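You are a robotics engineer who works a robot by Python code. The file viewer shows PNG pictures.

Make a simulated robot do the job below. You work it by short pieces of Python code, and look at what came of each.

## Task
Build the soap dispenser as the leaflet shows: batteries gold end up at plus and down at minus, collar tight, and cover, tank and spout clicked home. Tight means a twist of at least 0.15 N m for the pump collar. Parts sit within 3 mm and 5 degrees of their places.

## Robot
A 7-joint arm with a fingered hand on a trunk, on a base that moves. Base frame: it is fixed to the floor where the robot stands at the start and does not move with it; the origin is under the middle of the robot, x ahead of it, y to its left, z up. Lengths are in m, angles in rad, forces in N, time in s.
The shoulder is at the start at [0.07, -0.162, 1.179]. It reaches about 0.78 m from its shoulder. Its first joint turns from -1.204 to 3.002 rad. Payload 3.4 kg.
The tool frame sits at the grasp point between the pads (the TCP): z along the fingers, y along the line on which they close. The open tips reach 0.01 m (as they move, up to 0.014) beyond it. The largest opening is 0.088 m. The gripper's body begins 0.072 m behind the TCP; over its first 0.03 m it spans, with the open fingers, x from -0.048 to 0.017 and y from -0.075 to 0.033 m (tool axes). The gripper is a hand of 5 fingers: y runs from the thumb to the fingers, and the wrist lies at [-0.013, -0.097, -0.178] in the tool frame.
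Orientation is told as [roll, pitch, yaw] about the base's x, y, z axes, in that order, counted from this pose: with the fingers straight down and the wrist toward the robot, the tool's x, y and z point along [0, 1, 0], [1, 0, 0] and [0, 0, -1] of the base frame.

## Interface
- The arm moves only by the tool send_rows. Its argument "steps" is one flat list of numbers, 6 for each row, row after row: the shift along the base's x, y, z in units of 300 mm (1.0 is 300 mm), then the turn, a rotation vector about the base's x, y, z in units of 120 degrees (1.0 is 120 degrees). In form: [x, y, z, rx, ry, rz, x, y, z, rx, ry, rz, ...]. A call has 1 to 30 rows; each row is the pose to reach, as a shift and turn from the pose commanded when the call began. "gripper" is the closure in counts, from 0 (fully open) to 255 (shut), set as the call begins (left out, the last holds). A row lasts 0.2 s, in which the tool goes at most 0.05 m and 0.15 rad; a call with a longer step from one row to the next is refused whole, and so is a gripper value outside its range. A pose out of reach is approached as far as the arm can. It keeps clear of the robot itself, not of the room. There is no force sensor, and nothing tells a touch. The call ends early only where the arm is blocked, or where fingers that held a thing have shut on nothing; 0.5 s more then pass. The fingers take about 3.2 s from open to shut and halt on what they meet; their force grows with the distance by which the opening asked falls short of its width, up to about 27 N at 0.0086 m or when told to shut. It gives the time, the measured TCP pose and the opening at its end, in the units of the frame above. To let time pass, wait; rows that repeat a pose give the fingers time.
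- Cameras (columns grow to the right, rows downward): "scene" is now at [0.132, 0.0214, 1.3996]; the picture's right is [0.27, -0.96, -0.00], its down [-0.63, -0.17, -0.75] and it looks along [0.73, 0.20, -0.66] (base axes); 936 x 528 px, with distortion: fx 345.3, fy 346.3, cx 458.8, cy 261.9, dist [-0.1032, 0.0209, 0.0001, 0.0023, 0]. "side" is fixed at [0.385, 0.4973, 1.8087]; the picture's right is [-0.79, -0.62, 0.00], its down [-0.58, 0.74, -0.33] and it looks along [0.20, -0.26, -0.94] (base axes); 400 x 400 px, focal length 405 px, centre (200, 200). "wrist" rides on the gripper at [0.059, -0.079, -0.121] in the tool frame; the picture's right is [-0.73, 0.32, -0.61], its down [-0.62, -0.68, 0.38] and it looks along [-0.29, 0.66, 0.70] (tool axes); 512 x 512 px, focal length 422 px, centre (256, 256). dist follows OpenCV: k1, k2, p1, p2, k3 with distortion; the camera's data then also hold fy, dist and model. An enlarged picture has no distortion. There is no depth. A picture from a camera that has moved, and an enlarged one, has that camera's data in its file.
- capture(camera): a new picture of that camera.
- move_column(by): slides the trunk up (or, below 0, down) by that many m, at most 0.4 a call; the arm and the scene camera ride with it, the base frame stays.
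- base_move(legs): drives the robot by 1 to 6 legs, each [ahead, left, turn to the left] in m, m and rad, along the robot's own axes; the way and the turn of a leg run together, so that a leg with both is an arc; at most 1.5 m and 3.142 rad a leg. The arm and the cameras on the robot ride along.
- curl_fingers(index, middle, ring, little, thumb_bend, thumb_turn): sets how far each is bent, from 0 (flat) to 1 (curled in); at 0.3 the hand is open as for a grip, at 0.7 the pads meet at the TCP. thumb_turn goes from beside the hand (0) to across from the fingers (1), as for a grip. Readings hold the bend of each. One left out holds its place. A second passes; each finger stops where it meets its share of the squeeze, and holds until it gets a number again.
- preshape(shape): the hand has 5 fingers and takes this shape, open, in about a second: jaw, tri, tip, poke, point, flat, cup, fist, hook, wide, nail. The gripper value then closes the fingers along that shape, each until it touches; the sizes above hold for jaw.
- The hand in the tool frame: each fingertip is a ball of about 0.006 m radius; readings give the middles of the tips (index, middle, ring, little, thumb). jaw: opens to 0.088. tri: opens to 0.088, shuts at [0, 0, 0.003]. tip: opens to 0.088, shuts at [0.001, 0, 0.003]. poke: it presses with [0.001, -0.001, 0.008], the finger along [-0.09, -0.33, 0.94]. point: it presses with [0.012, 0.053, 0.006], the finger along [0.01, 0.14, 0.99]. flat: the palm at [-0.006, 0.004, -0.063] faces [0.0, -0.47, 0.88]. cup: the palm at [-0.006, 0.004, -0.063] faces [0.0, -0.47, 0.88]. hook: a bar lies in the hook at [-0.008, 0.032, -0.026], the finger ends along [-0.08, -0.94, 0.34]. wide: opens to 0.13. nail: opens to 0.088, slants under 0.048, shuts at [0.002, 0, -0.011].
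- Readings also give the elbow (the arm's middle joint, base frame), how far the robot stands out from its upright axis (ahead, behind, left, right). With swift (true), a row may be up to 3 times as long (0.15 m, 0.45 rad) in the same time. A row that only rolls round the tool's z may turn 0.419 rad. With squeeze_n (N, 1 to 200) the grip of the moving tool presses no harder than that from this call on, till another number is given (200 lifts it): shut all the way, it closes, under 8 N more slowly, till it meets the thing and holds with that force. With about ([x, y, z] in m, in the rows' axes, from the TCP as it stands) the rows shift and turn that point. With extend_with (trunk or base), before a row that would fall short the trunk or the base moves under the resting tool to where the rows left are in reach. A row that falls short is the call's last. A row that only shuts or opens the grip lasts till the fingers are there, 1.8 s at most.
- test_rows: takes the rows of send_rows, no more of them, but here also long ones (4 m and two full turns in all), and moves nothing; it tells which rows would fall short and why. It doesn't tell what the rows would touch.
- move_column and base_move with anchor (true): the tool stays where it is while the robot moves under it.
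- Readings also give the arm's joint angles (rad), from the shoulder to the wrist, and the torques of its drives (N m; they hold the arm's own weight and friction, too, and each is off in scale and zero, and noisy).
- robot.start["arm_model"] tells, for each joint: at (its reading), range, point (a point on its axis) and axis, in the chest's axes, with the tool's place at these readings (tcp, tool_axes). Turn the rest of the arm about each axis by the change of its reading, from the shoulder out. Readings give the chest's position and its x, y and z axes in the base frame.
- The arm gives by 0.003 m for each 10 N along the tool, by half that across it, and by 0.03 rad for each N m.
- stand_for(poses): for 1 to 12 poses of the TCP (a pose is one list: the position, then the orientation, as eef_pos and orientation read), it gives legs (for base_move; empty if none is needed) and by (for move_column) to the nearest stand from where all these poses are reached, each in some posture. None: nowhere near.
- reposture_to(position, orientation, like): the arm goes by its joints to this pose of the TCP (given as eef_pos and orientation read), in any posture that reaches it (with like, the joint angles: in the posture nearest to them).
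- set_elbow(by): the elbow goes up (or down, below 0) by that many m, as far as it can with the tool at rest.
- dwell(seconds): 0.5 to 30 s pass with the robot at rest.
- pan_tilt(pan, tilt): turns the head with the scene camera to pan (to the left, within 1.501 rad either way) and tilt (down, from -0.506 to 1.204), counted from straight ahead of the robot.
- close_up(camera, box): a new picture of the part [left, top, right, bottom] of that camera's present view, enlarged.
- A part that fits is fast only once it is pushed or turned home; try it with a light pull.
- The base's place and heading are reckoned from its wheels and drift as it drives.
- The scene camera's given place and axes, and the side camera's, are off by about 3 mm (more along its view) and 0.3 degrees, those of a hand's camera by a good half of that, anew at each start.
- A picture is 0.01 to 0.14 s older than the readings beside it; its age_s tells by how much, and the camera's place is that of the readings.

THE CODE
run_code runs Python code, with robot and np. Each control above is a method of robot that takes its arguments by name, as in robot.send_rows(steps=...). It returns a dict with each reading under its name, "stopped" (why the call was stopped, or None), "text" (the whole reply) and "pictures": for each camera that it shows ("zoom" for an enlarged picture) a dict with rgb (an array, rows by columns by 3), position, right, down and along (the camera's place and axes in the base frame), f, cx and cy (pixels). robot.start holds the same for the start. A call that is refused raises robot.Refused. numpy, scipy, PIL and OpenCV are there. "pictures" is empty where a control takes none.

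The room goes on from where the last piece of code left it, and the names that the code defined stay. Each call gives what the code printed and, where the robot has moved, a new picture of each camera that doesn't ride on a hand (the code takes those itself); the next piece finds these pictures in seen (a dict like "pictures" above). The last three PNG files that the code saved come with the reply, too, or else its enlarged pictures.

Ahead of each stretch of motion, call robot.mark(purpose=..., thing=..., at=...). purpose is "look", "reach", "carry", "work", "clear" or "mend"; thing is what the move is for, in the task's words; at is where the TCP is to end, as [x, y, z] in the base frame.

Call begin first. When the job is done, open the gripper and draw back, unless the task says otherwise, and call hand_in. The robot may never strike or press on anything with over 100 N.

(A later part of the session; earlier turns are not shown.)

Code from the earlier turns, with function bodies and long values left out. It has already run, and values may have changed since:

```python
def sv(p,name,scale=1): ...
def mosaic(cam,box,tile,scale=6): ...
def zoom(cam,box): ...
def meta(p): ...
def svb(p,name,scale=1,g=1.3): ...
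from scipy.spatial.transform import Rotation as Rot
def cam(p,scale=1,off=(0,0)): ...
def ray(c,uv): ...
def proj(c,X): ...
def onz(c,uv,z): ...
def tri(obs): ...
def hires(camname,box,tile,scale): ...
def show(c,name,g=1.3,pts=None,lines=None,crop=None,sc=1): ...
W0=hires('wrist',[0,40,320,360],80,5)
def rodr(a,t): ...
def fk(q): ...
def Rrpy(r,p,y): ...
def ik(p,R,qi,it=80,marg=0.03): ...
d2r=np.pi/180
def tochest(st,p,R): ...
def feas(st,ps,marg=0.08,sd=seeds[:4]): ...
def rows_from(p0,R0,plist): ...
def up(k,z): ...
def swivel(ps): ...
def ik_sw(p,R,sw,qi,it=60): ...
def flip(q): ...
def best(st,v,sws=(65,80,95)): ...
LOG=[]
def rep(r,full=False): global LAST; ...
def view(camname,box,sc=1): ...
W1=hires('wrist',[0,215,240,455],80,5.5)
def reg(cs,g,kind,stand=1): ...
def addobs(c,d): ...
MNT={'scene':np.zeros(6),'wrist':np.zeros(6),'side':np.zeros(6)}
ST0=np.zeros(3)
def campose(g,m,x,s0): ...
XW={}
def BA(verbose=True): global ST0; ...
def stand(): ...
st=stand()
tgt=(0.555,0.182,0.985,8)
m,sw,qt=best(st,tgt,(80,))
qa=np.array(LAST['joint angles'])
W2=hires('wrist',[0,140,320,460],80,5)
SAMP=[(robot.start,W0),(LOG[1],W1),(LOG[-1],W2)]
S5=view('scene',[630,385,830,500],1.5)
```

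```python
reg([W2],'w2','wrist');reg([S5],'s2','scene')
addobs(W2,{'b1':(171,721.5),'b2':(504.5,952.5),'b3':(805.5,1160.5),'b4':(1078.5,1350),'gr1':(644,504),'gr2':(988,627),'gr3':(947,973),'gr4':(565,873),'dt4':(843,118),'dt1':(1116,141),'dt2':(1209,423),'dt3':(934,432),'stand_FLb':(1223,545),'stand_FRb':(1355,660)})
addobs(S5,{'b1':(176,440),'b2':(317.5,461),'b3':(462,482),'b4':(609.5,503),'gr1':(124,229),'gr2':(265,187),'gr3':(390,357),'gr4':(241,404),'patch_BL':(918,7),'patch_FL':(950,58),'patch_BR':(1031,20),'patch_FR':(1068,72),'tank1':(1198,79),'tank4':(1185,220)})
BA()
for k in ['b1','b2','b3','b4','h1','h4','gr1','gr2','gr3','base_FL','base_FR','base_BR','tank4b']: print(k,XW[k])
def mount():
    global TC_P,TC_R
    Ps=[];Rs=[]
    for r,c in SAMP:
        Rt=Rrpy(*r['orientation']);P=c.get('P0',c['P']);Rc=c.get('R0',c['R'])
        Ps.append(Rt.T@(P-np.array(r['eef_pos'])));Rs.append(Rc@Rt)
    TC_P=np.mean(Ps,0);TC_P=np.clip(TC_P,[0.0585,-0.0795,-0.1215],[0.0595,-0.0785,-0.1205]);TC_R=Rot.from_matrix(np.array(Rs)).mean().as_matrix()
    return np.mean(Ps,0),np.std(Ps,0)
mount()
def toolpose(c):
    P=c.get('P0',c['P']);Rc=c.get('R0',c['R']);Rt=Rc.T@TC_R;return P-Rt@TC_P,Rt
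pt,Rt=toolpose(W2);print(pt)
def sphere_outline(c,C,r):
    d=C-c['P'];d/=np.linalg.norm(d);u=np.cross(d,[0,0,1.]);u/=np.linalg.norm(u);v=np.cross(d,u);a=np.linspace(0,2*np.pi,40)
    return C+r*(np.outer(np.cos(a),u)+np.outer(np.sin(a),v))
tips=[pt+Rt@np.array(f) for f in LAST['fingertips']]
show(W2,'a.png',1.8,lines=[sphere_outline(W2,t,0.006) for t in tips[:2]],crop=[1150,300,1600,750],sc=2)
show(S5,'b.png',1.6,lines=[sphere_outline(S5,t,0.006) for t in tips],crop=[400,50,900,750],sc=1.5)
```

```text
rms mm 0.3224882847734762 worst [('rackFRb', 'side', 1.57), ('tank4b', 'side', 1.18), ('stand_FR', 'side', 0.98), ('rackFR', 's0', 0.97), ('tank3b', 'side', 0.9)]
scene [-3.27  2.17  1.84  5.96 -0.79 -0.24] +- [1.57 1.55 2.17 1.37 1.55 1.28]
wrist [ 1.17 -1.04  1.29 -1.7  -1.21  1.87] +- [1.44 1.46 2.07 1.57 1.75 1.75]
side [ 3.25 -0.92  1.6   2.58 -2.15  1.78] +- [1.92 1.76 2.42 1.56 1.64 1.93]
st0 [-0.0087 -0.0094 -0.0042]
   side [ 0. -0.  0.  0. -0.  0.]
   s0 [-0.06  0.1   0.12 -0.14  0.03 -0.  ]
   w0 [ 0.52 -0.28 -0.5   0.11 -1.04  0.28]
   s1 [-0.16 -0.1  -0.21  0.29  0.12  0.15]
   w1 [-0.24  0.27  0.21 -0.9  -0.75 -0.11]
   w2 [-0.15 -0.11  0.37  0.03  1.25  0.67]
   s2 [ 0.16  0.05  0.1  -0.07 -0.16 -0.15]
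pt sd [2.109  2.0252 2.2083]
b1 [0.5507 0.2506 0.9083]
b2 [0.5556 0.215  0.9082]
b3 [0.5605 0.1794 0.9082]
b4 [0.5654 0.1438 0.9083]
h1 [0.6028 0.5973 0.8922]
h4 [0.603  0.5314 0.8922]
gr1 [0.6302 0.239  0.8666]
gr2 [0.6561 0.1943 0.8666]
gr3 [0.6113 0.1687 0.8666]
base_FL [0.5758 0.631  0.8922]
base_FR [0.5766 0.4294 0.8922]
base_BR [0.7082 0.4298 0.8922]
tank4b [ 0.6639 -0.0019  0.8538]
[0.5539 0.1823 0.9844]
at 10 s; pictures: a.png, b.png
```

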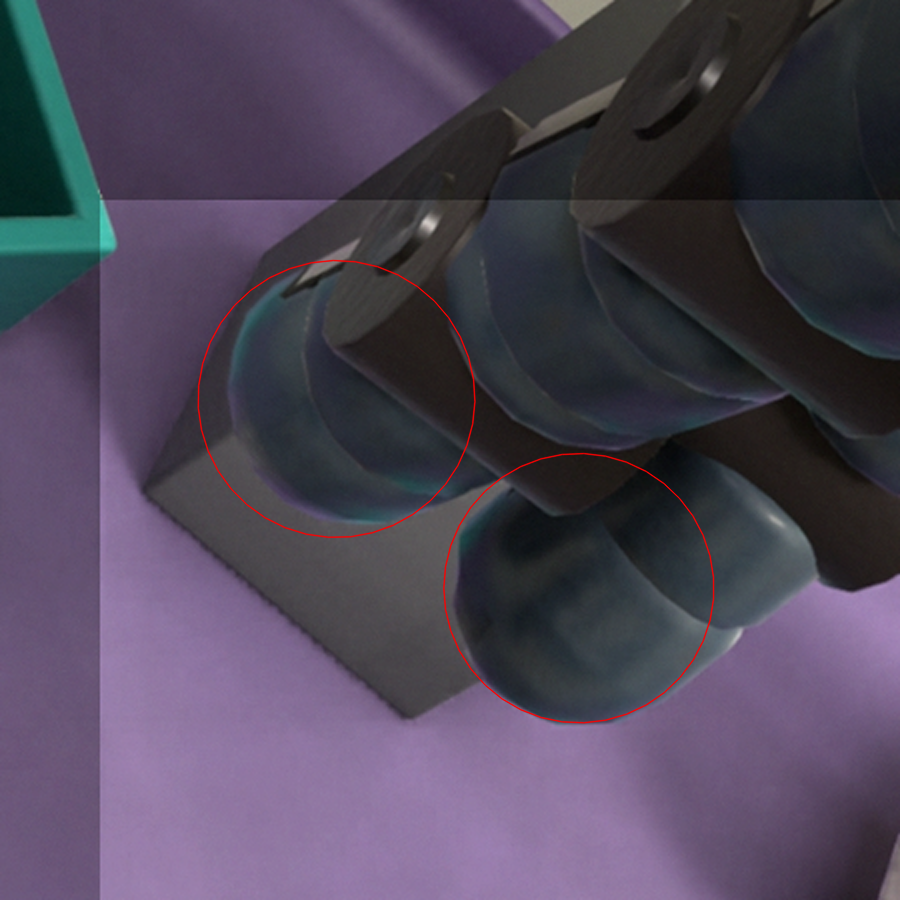

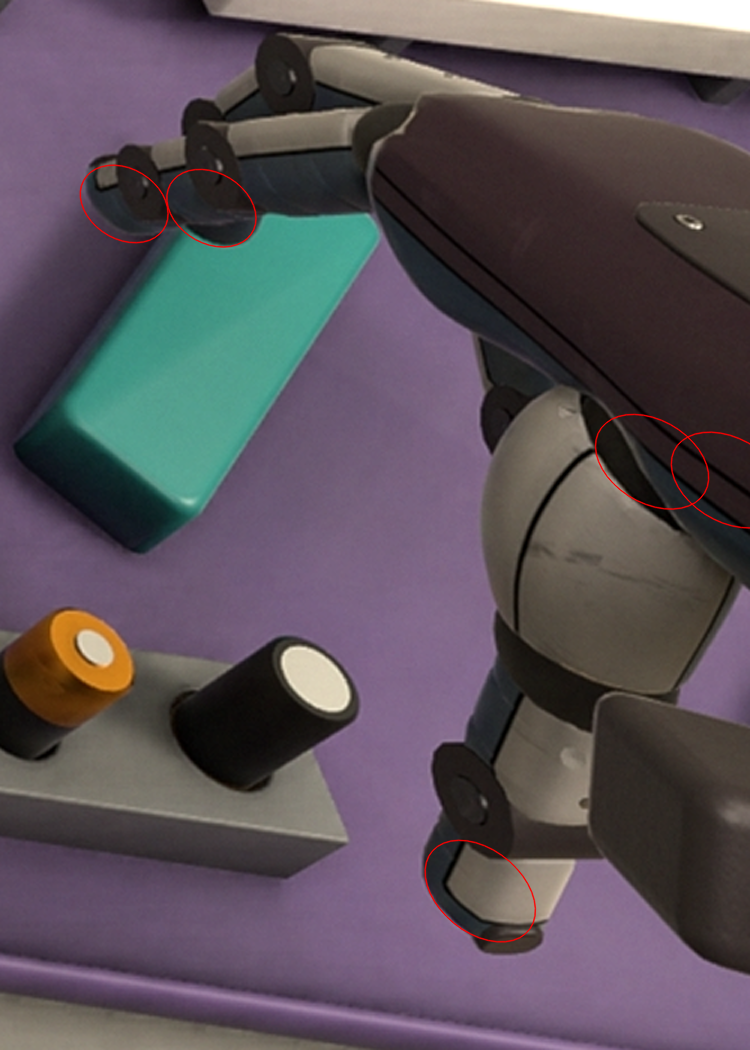

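```python
from scipy.spatial.transform import Slerp
from scipy.ndimage import gaussian_filter1d
CMD=[np.array(tgt[:3]),Rrpy(0,0,8*d2r)]
def Ry(y,r=0,p=0): return Rrpy(r*d2r,p*d2r,y*d2r)
def plan(wps,v=0.045,w=0.135,n=None,rnd=0.025,start=None):
    """wps: list of (pos,R). Rounded corners, eased ends. returns list of poses"""
    s0=CMD if start is None else start
    P=[np.array(s0[0])]+[np.array(p,float) for p,_ in wps];Rs=[s0[1]]+[R for _,R in wps]
    Q=np.array([np.r_[p,Rot.from_matrix(R@s0[1].T).as_rotvec()*(v/w)] for p,R in zip(P,Rs)])
    pts=[Q[0]]
    for i in range(1,len(Q)-1):
        a=Q[i-1]-Q[i];b=Q[i+1]-Q[i];la=np.linalg.norm(a);lb=np.linalg.norm(b)
        if la<1e-6 or lb<1e-6: continue
        A=Q[i]+a/la*min(rnd,la*.5);Bq=Q[i]+b/lb*min(rnd*2,lb*.5) if lb>la else Q[i]+b/lb*min(rnd,lb*.5)
        if la>lb: A=Q[i]+a/la*min(rnd*2,la*.5)
        for t in np.linspace(0,1,15): pts.append((1-t)**2*A+2*t*(1-t)*Q[i]+t*t*Bq)
    pts.append(Q[-1]);pts=np.array(pts);d=np.diff(pts,axis=0)
    s=np.r_[0,np.cumsum(np.maximum(np.linalg.norm(d[:,:3],axis=1),np.linalg.norm(d[:,3:],axis=1))+1e-12)]
    def prof(N):
        k=np.arange(N);u=np.minimum(1,np.minimum((k+0.8)/2.5,(N-k-0.3)/3.0));return u/u.sum()
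    N=n or 2
    while prof(N).max()*s[-1]>v: N+=1
    si=np.cumsum(prof(N))*s[-1]
    out=np.array([np.interp(si,s,pts[:,j]) for j in range(6)]).T
    return [(o[:3],Rot.from_rotvec(o[3:]*(w/v)).as_matrix()@s0[1]) for o in out]
def send(pl,test=True,**kw):
    assert len(pl)<=30,len(pl)
    rows=rows_from(CMD[0],CMD[1],pl)
    if test:
        t=robot.test_rows(steps=rows)['text']
        if 'would fall short: row' in t: raise RuntimeError(t)
    r=robot.send_rows(steps=rows,**kw)
    CMD[0],CMD[1]=np.array(pl[-1][0]),pl[-1][1]
    rep(r)
    if r['stopped']: print(r['text'])
    else:
        extra=[k for k in r if k not in robot.start]
        if extra: print({k:r[k] for k in extra})
    return r
def go(wps,v=0.045,w=0.135,n=None,rnd=0.025,**kw): return send(plan(wps,v,w,n,rnd),**kw)
def hold(n=1,**kw): return send([(CMD[0],CMD[1])]*n,test=False,**kw)
def wv():
    p=robot.capture(camera='wrist')['pictures']['wrist'];c=cam(p);c['img']=np.asarray(p['rgb']).astype(np.uint8);return c
def corr(c,kind):
    c.setdefault('P0',c['P'].copy())
    if 'R0' not in c: U,_,Vt=np.linalg.svd(c['R']);c['R0']=U@Vt
    c['P'],c['R']=campose(dict(P0=c['P0'],R0=c['R0'],stand=0 if kind=='side' else 1),MNT[kind],np.zeros(6),ST0);return c
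def state(add=True):
    c=corr(wv(),'wrist')
    if add: SAMP.append((LOG[-1],{k:v for k,v in c.items() if k!='img'}))
    p,R=toolpose(c)
    print('tool',p,'err mm',np.round((p-CMD[0])*1e3,2),'rot err mrad',np.round(Rot.from_matrix(R@CMD[1].T).as_rotvec()*1e3,1));print('tips',LAST['fingertips'],LAST['bend'])
    return p,R
print(robot.test_rows(steps=[0,0,-0.1,0,0,0])['text'])
b=XW['b3']
go([((b[0],b[1],0.935),Ry(8)),((b[0],b[1],b[2]-0.003),Ry(8))],n=10,gripper=160)
pt,Rt=state()
W3=corr(hires('wrist',[0,140,320,460],80,4),'wrist');show(W3,'a.png',1.4,pts=[XW[k] for k in ['b1','b2','b3','b4','gr1','gr2','gr3','gr4']])
```

```text
every row is in reach
fingertips at the last pose, as now bent (base frame): [[0.603, 0.196, 0.953], [0.605, 0.182, 0.952], [0.552, 0.16, 0.999], [0.551, 0.151, 1.001], [0.505, 0.175, 0.954]]
t 12.3 pos [0.5593, 0.1796, 0.9042] rpy(deg) [0.06 0.   8.25] w 0.0333 stop None
   q [0.501, 1.382, -1.082, 2.117, 0.538, -0.73, 0.977] tau [4.09, 8.34, 4.63, 1.08, -0.25, 0.29, 0.06] chest [0.1567, 0.4635, 1.2596]
{"joints allow a turn about the tool's z of": [0.698, -0.349]}
tool [0.5589 0.1778 0.9034] err mm [-1.63 -1.67 -1.84] rot err mrad [2.7 0.3 3.9]
tips [[0.0085, 0.0211, 0.0029], [-0.0072, 0.0225, 0.0023], [-0.0211, -0.0056, -0.0468], [-0.0307, -0.0068, -0.0521], [-0.0002, -0.0236, 0.0026]] [0.55, 0.55, 0.95, 0.96, 0.55, 1.0]
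at 12 s; pictures: scene, side, a.png
```

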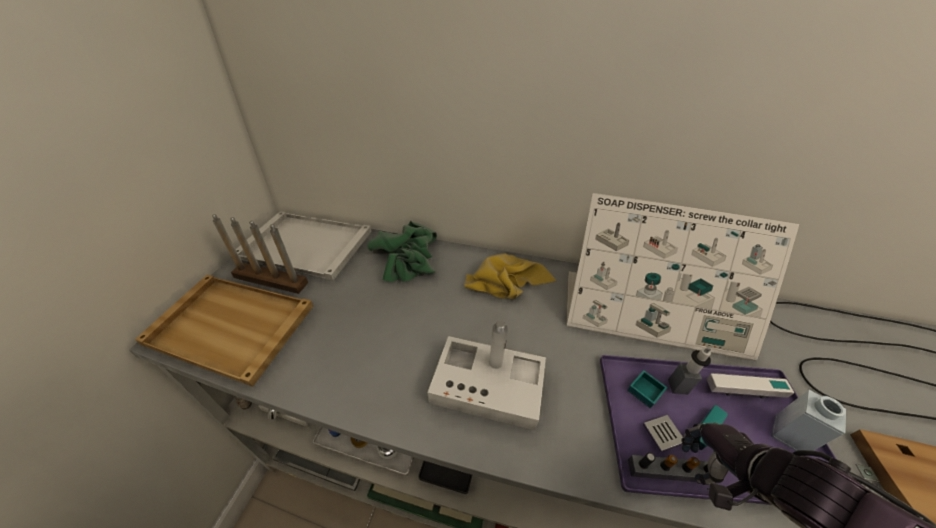

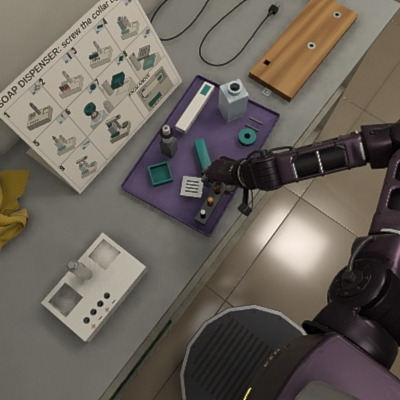

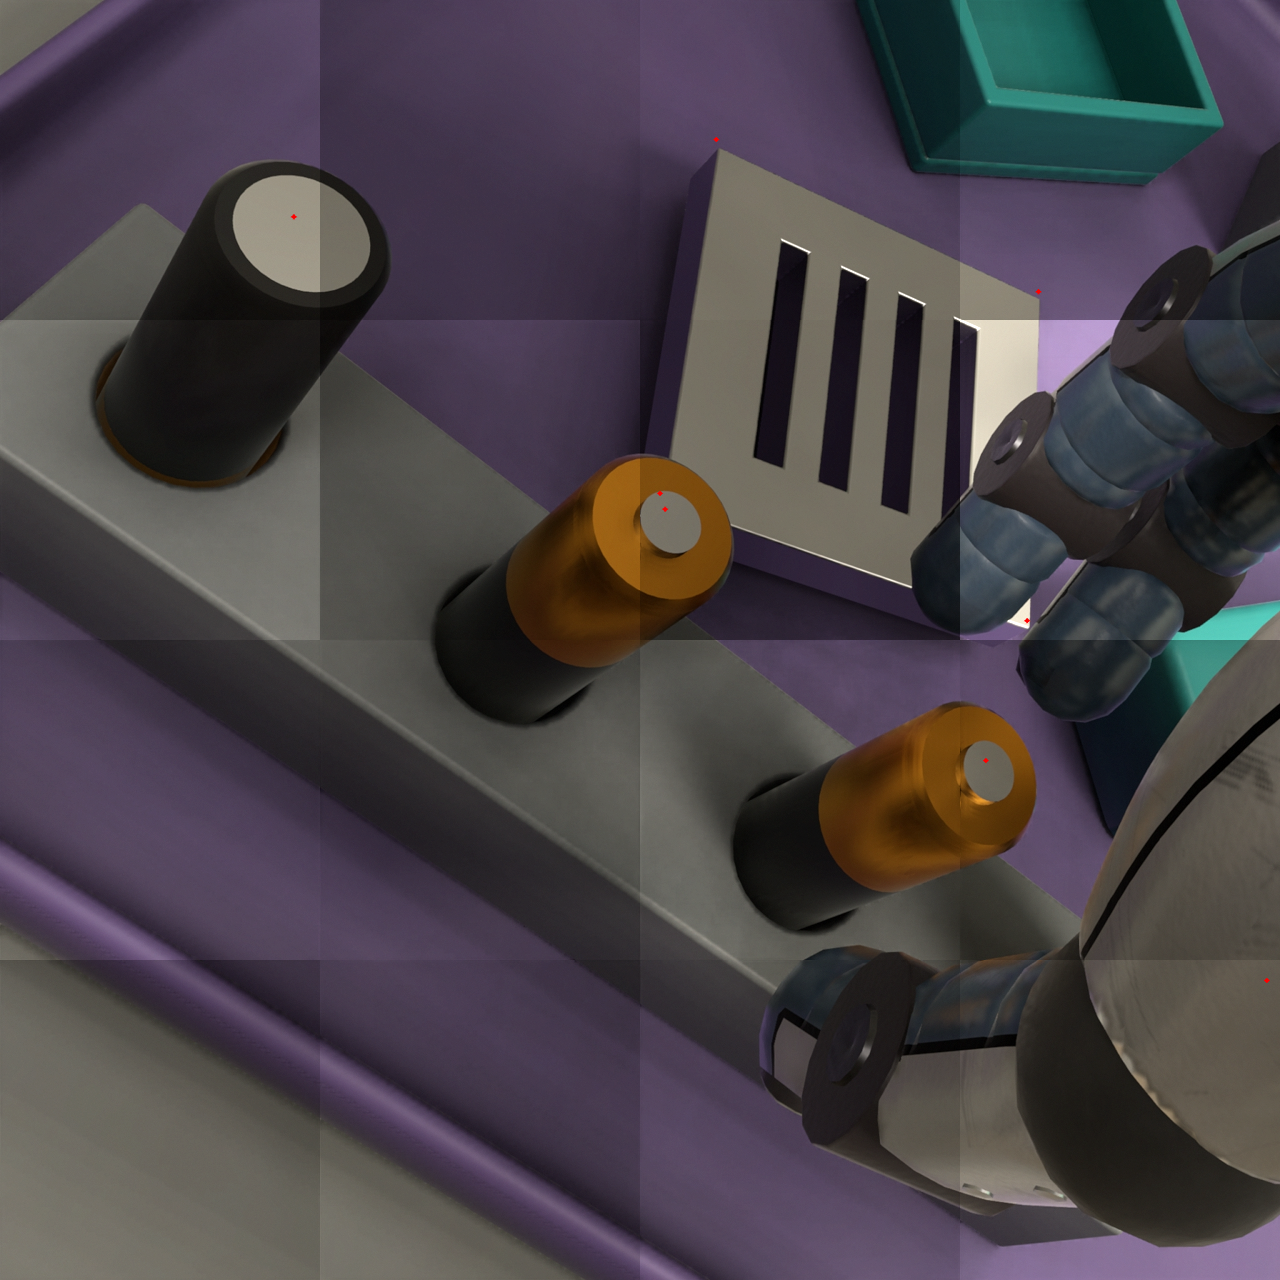

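```python
reg([W3],'w3','wrist')
addobs(W3,{'b1':(301.5,233.5),'b2':(670.5,522),'b3':(989,771),'gr1':(719,149),'gr2':(1040,298),'gr3':(1030,629),'dt2':(1225,124),'dt3':(989,103)})
BA()
for k in ['b1','b2','b3','b4','h1','h4','gr1','gr2','gr3','base_FL','base_FR','base_BR','tank4b']: print(k,XW[k])
def toolpose_c(c):
    """tool pose from a corrected (true) camera pose"""
    m=MNT['wrist'];R0=Rot.from_rotvec(m[3:]).as_matrix()@c['R'];P0=c['P']-R0.T@m[:3];Rt=R0.T@TC_R;return P0-Rt@TC_P,Rt
print(mount())
pt,Rt=toolpose_c(W3);print(pt,Rt.T@(XW['b3']-pt))
tips=[pt+Rt@np.array(f) for f in LAST['fingertips']]
show(W3,'a.png',1.6,lines=[sphere_outline(W3,tips[i],0.006) for i in (0,1,4)],crop=[700,400,1280,1180],sc=1.3)
S6=corr(view('scene',[630,415,786,503],1.5),'scene');show(S6,'b.png',1.5,lines=[sphere_outline(S6,tips[i],0.006) for i in (0,1,4)],pts=[XW[k] for k in ['b1','b2','b3','gr3','gr4']])
```

```text
rms mm 0.31858853770772033 worst [('rackFRb', 'side', 1.58), ('tank4b', 'side', 1.19), ('stand_FR', 'side', 0.98), ('rackFR', 's0', 0.97), ('tank3b', 'side', 0.9)]
scene [-3.17  2.31  1.44  5.87 -0.67 -0.27] +- [1.56 1.54 2.14 1.32 1.51 1.22]
wrist [ 1.23 -0.95  1.28 -2.02 -1.36  1.89] +- [1.44 1.46 2.06 1.44 1.67 1.69]
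side [ 2.86 -0.78  0.84  2.65 -2.05  1.79] +- [1.9  1.74 2.34 1.52 1.59 1.89]
st0 [-0.0091 -0.0102 -0.0042]
   side [ 0. -0.  0.  0. -0.  0.]
   s0 [-0.05  0.11  0.13 -0.14  0.02  0.02]
   w0 [ 0.52 -0.27 -0.51  0.29 -0.92  0.23]
   s1 [-0.16 -0.11 -0.21  0.29  0.13  0.14]
   w1 [-0.23  0.27  0.19 -0.76 -0.61 -0.2 ]
   w2 [-0.03  0.35  0.6  -0.2   1.49  0.35]
   s2 [ 0.15  0.04  0.09 -0.07 -0.16 -0.16]
   w3 [-0.12 -0.46 -0.21 -0.22 -0.57  0.45]
pt sd [1.9832 1.8182 2.0978]
b1 [0.5507 0.2499 0.9076]
b2 [0.5556 0.2143 0.9075]
b3 [0.5605 0.1787 0.9075]
b4 [0.5654 0.1429 0.9076]
h1 [0.6028 0.5972 0.8915]
h4 [0.6031 0.5311 0.8915]
gr1 [0.6303 0.2384 0.8659]
gr2 [0.6563 0.1936 0.8659]
gr3 [0.6114 0.1679 0.8659]
base_FL [0.5759 0.6309 0.8915]
base_FR [0.5766 0.429  0.8915]
base_BR [0.7084 0.4295 0.8915]
tank4b [ 0.664 -0.003  0.853]
(array([ 0.0584, -0.0786, -0.1197]), array([0.0009, 0.0005, 0.0006]))
[0.5589 0.1786 0.9036] [-0.0002  0.0016 -0.0039]
at 12 s; pictures: a.png, b.png
```

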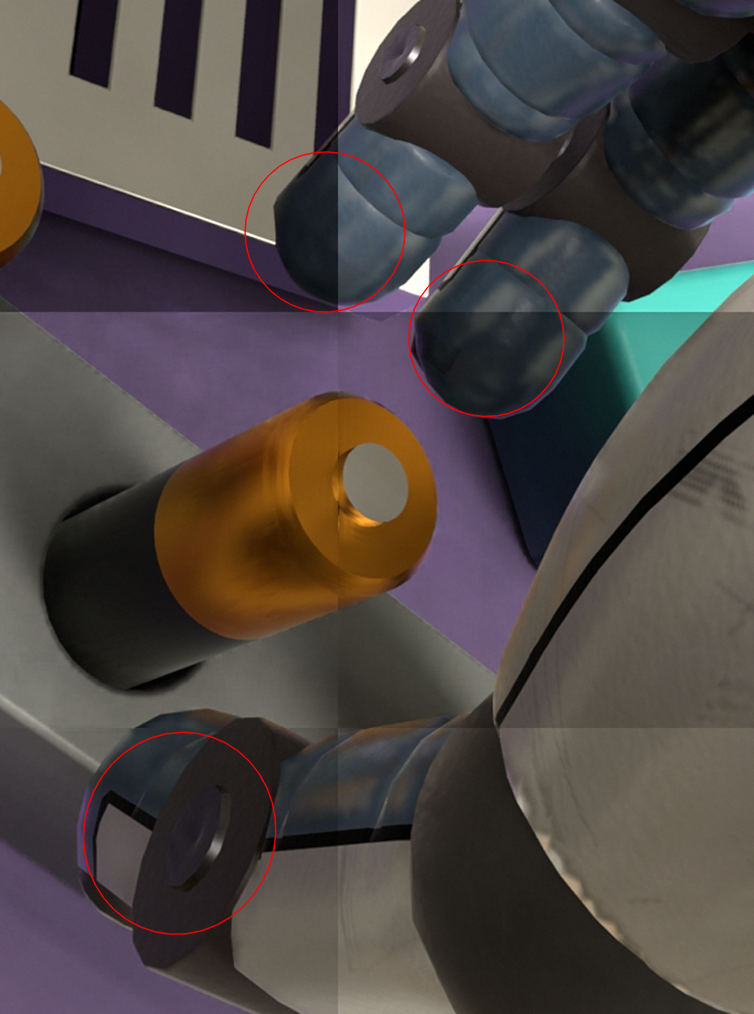

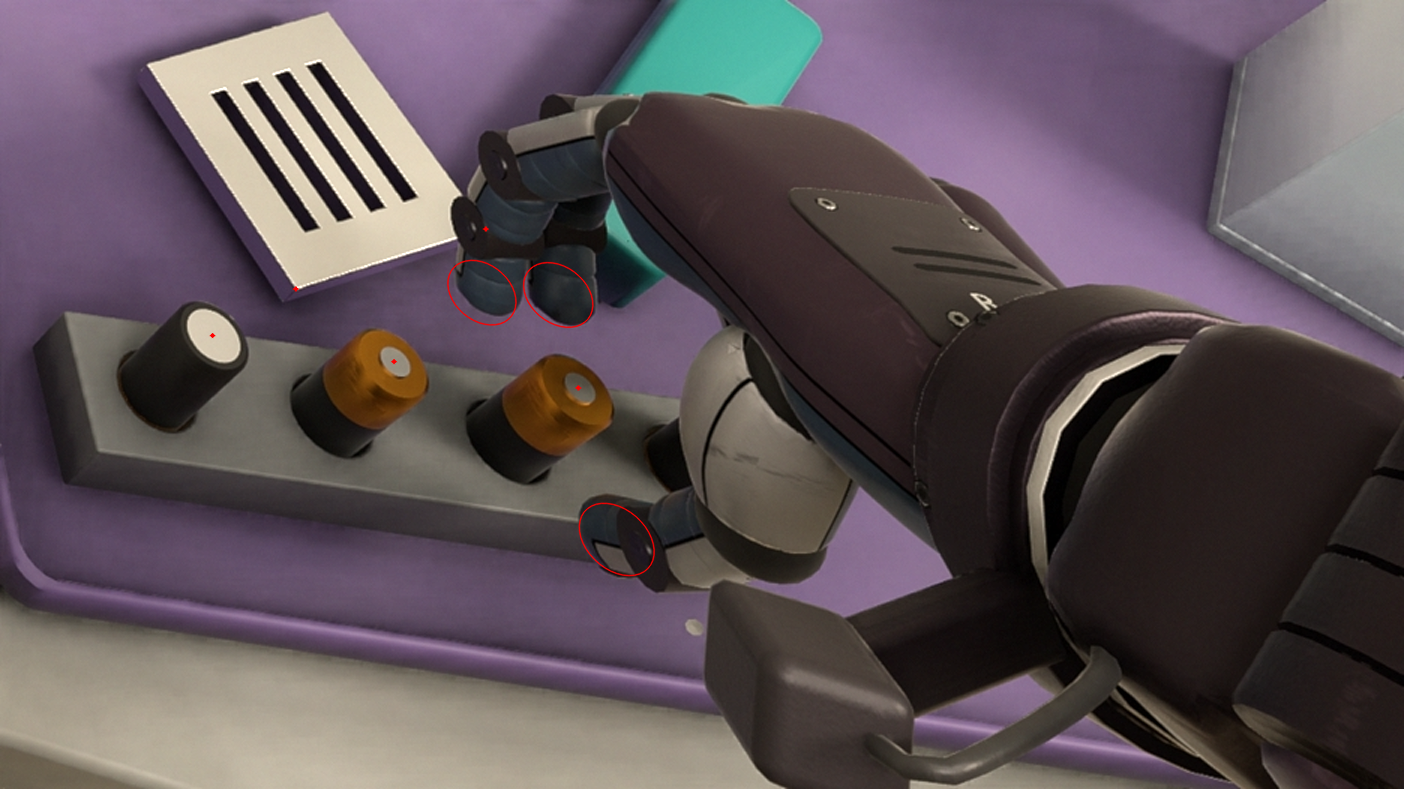

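```python
def circ(C,r,R=np.eye(3),n=60):
    a=np.linspace(0,2*np.pi,n);return np.array(C)+r*(np.outer(np.cos(a),R[:,0])+np.outer(np.sin(a),R[:,1]))
Z=np.array([0,0,1.])
show(W1,'a.png',2.0,lines=[circ(XW[h],0.0078) for h in ['h1','h2','h3','h4']]+[circ(XW[h]-d*Z,0.0078) for h,d in zip(['h1','h2','h3','h4'],[0.030,0.033,0.036,0.039])],crop=[0,640,440,960],sc=3)
show(W3,'b.png',1.5,lines=[circ(XW['b1']-d*Z,0.00715) for d in (0.001,0.0325)]+[circ(XW['b2']-d*Z,0.00715) for d in (0.002,0.018,0.0325)]+[circ(XW['b1'],0.005),circ(XW['b2'],0.00275)],crop=[50,120,800,780],sc=1.6)
```

```text
at 12 s; pictures: a.png, b.png
```

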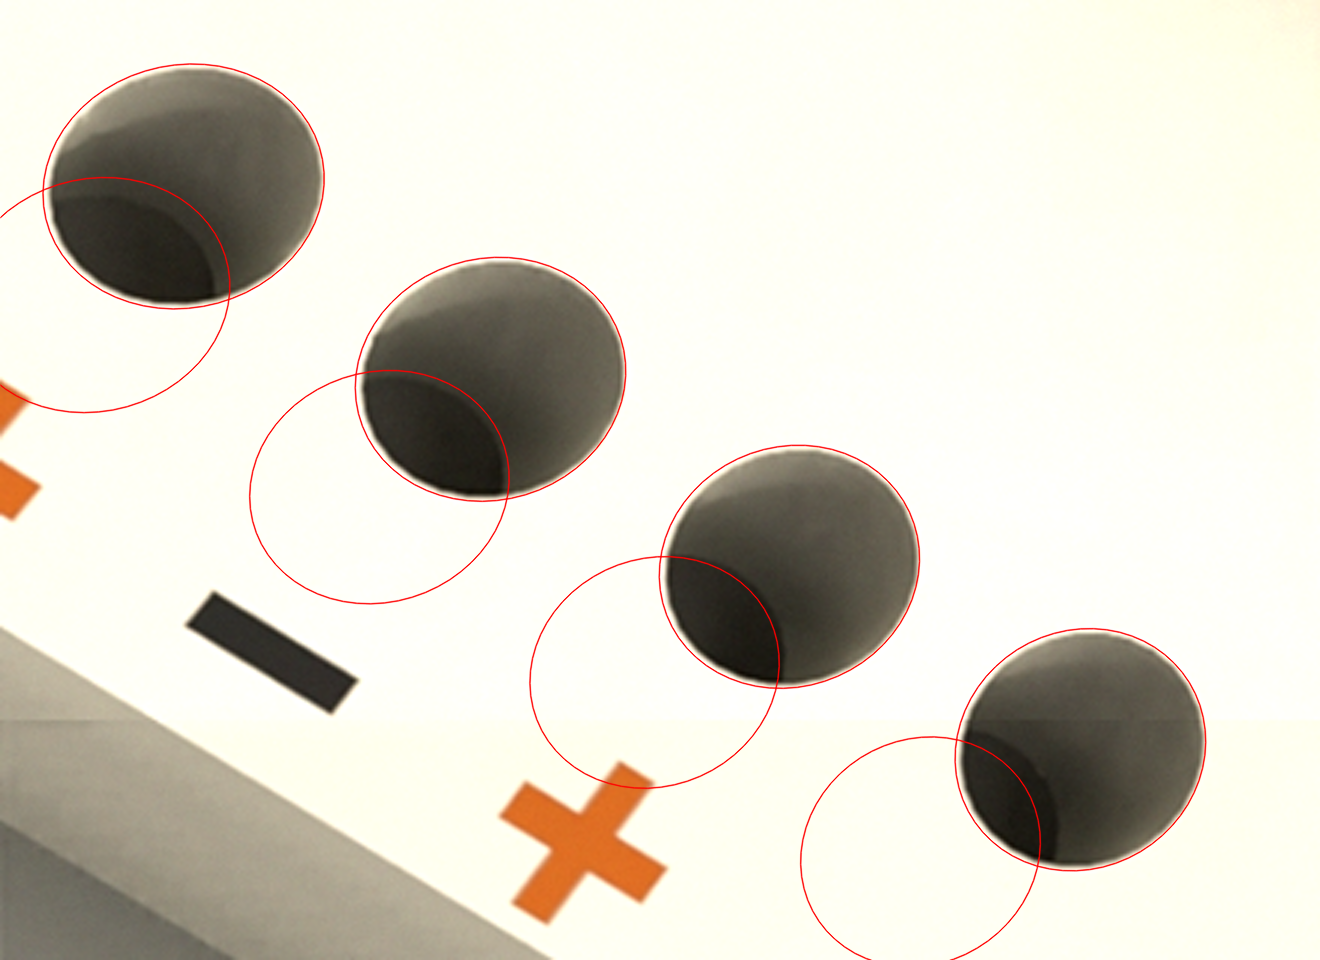

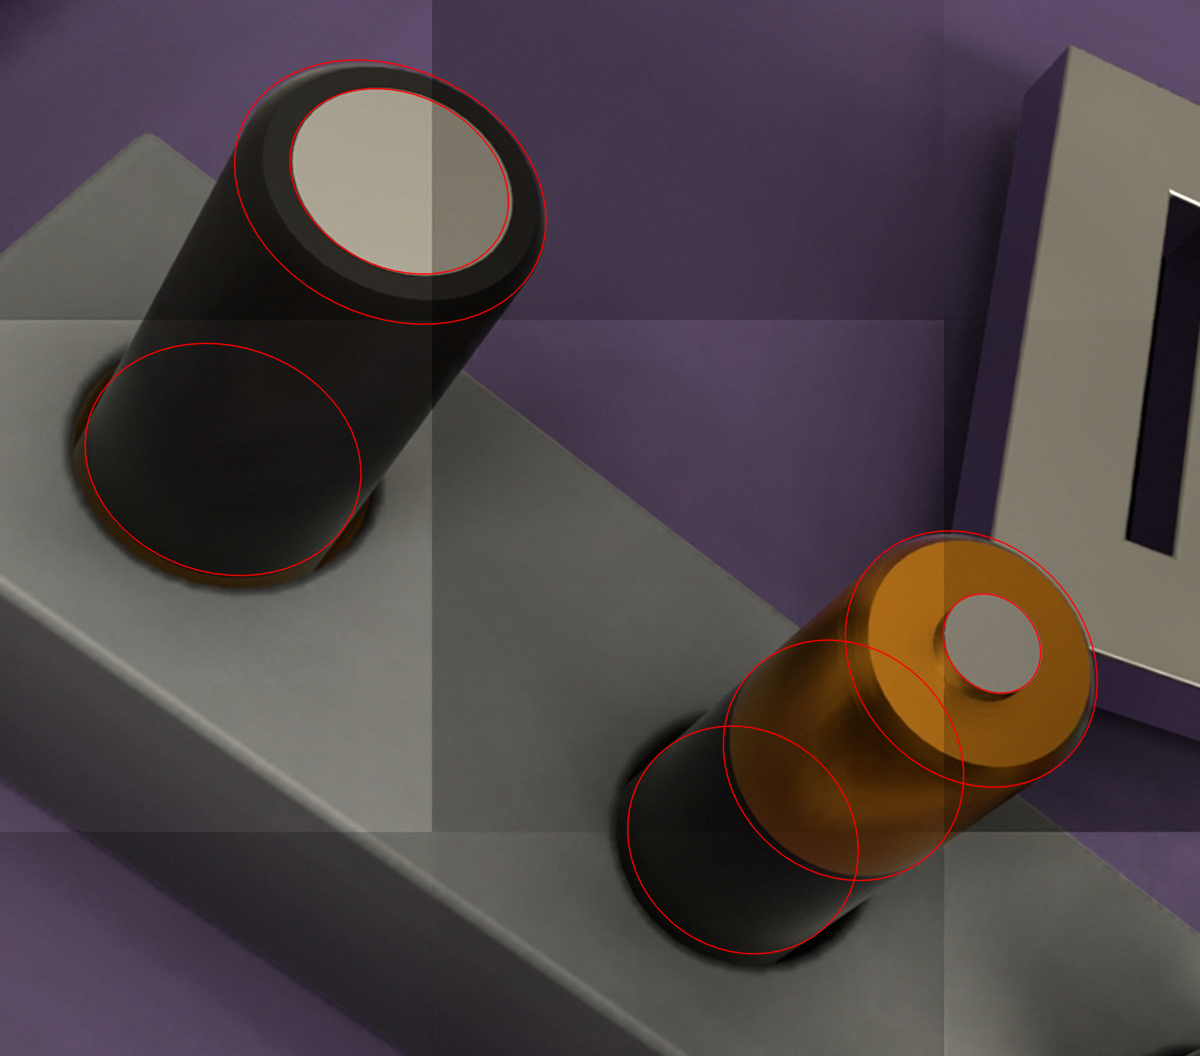

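```python
p1=CMD[0]+[0.001,-0.0004,-0.0012]
send([(p1,CMD[1])]*6,gripper=255,squeeze_n=10)
pt,Rt=state()
W4=corr(hires('wrist',[150,250,310,410],80,6),'wrist');show(W4,'a.png',1.4)
```

```text
t 13.9 pos [0.5619, 0.1805, 0.9039] rpy(deg) [0.06 0.   8.25] w 0.0083 stop None
   q [0.503, 1.379, -1.082, 2.112, 0.541, -0.731, 0.972] tau [4.2, 8.31, 4.55, 1.23, -0.25, 0.28, 0.07] chest [0.1568, 0.4634, 1.2596]
{"joints allow a turn about the tool's z of": [0.698, -0.349]}
tool [0.5611 0.1795 0.9035] err mm [-0.41  0.47 -0.44] rot err mrad [-0.1  0.7  5. ]
tips [[0.0065, 0.0078, 0.0026], [-0.008, 0.0083, 0.003], [-0.0208, -0.0056, -0.0477], [-0.0315, -0.0075, -0.0532], [-0.0001, -0.0122, 0.0019]] [0.68, 0.69, 0.96, 0.97, 0.65, 1.0]
at 14 s; pictures: scene, side, a.png
```

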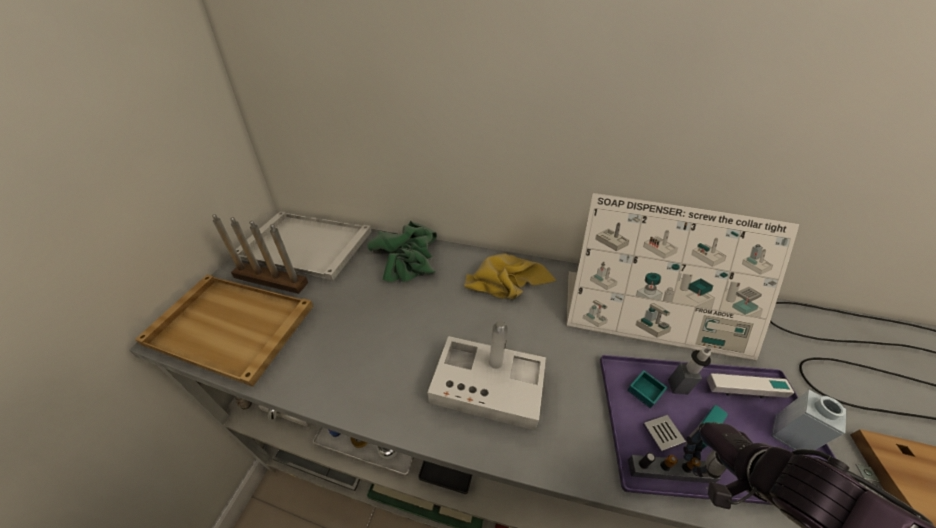

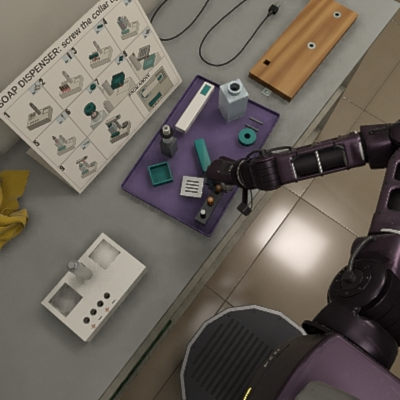

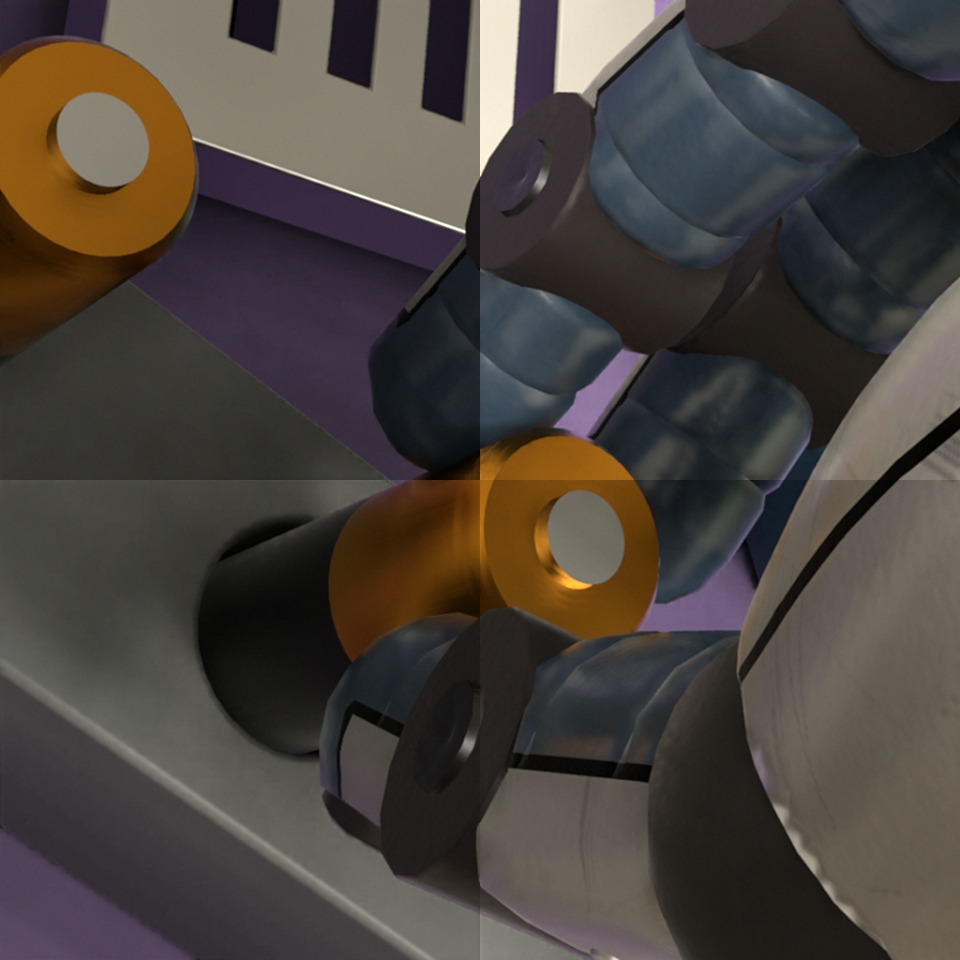

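```python
h=XW['h1']
robot.mark(purpose='carry',thing='battery (gold end up) to the first plus hole',at=[float(h[0]),float(h[1]),0.906])
p=CMD[0]
go([(p+[0,0,0.072],Ry(8)),((h[0]-0.004,h[1]-0.03,0.968),Ry(8)),((h[0]+0.001,h[1]+0.0005,0.944),Ry(8))],rnd=0.015)
pt,Rt=state()
W5=corr(hires('wrist',[60,150,380,470],80,5),'wrist');show(W5,'a.png',1.2,lines=[circ(XW[h],0.0076) for h in ['h1','h2','h3','h4']])
```

```text
t 17.8 pos [0.6046, 0.5974, 0.9434] rpy(deg) [0.06 0.   8.25] w 0.0069 stop None
   q [1.536, -0.014, -2.025, 1.744, 0.773, -1.269, 1.908] tau [10.44, 0.91, 4.98, 0.08, -0.43, -0.15, 0.05] chest [0.1571, 0.4661, 1.2587]
{"joints allow a turn about the tool's z of": [0.873, -1.222]}
tool [0.6045 0.5969 0.9422] err mm [ 0.7  -0.73 -1.84] rot err mrad [0.8 1.2 4.9]
tips [[0.0072, 0.0069, 0.0035], [-0.008, 0.0083, 0.003], [-0.0207, -0.0038, -0.0545], [-0.0312, -0.0059, -0.0583], [-0.0001, -0.0115, 0.002]] [0.69, 0.69, 1.0, 1.0, 0.65, 1.0]
at 18 s; pictures: scene, side, a.png
```

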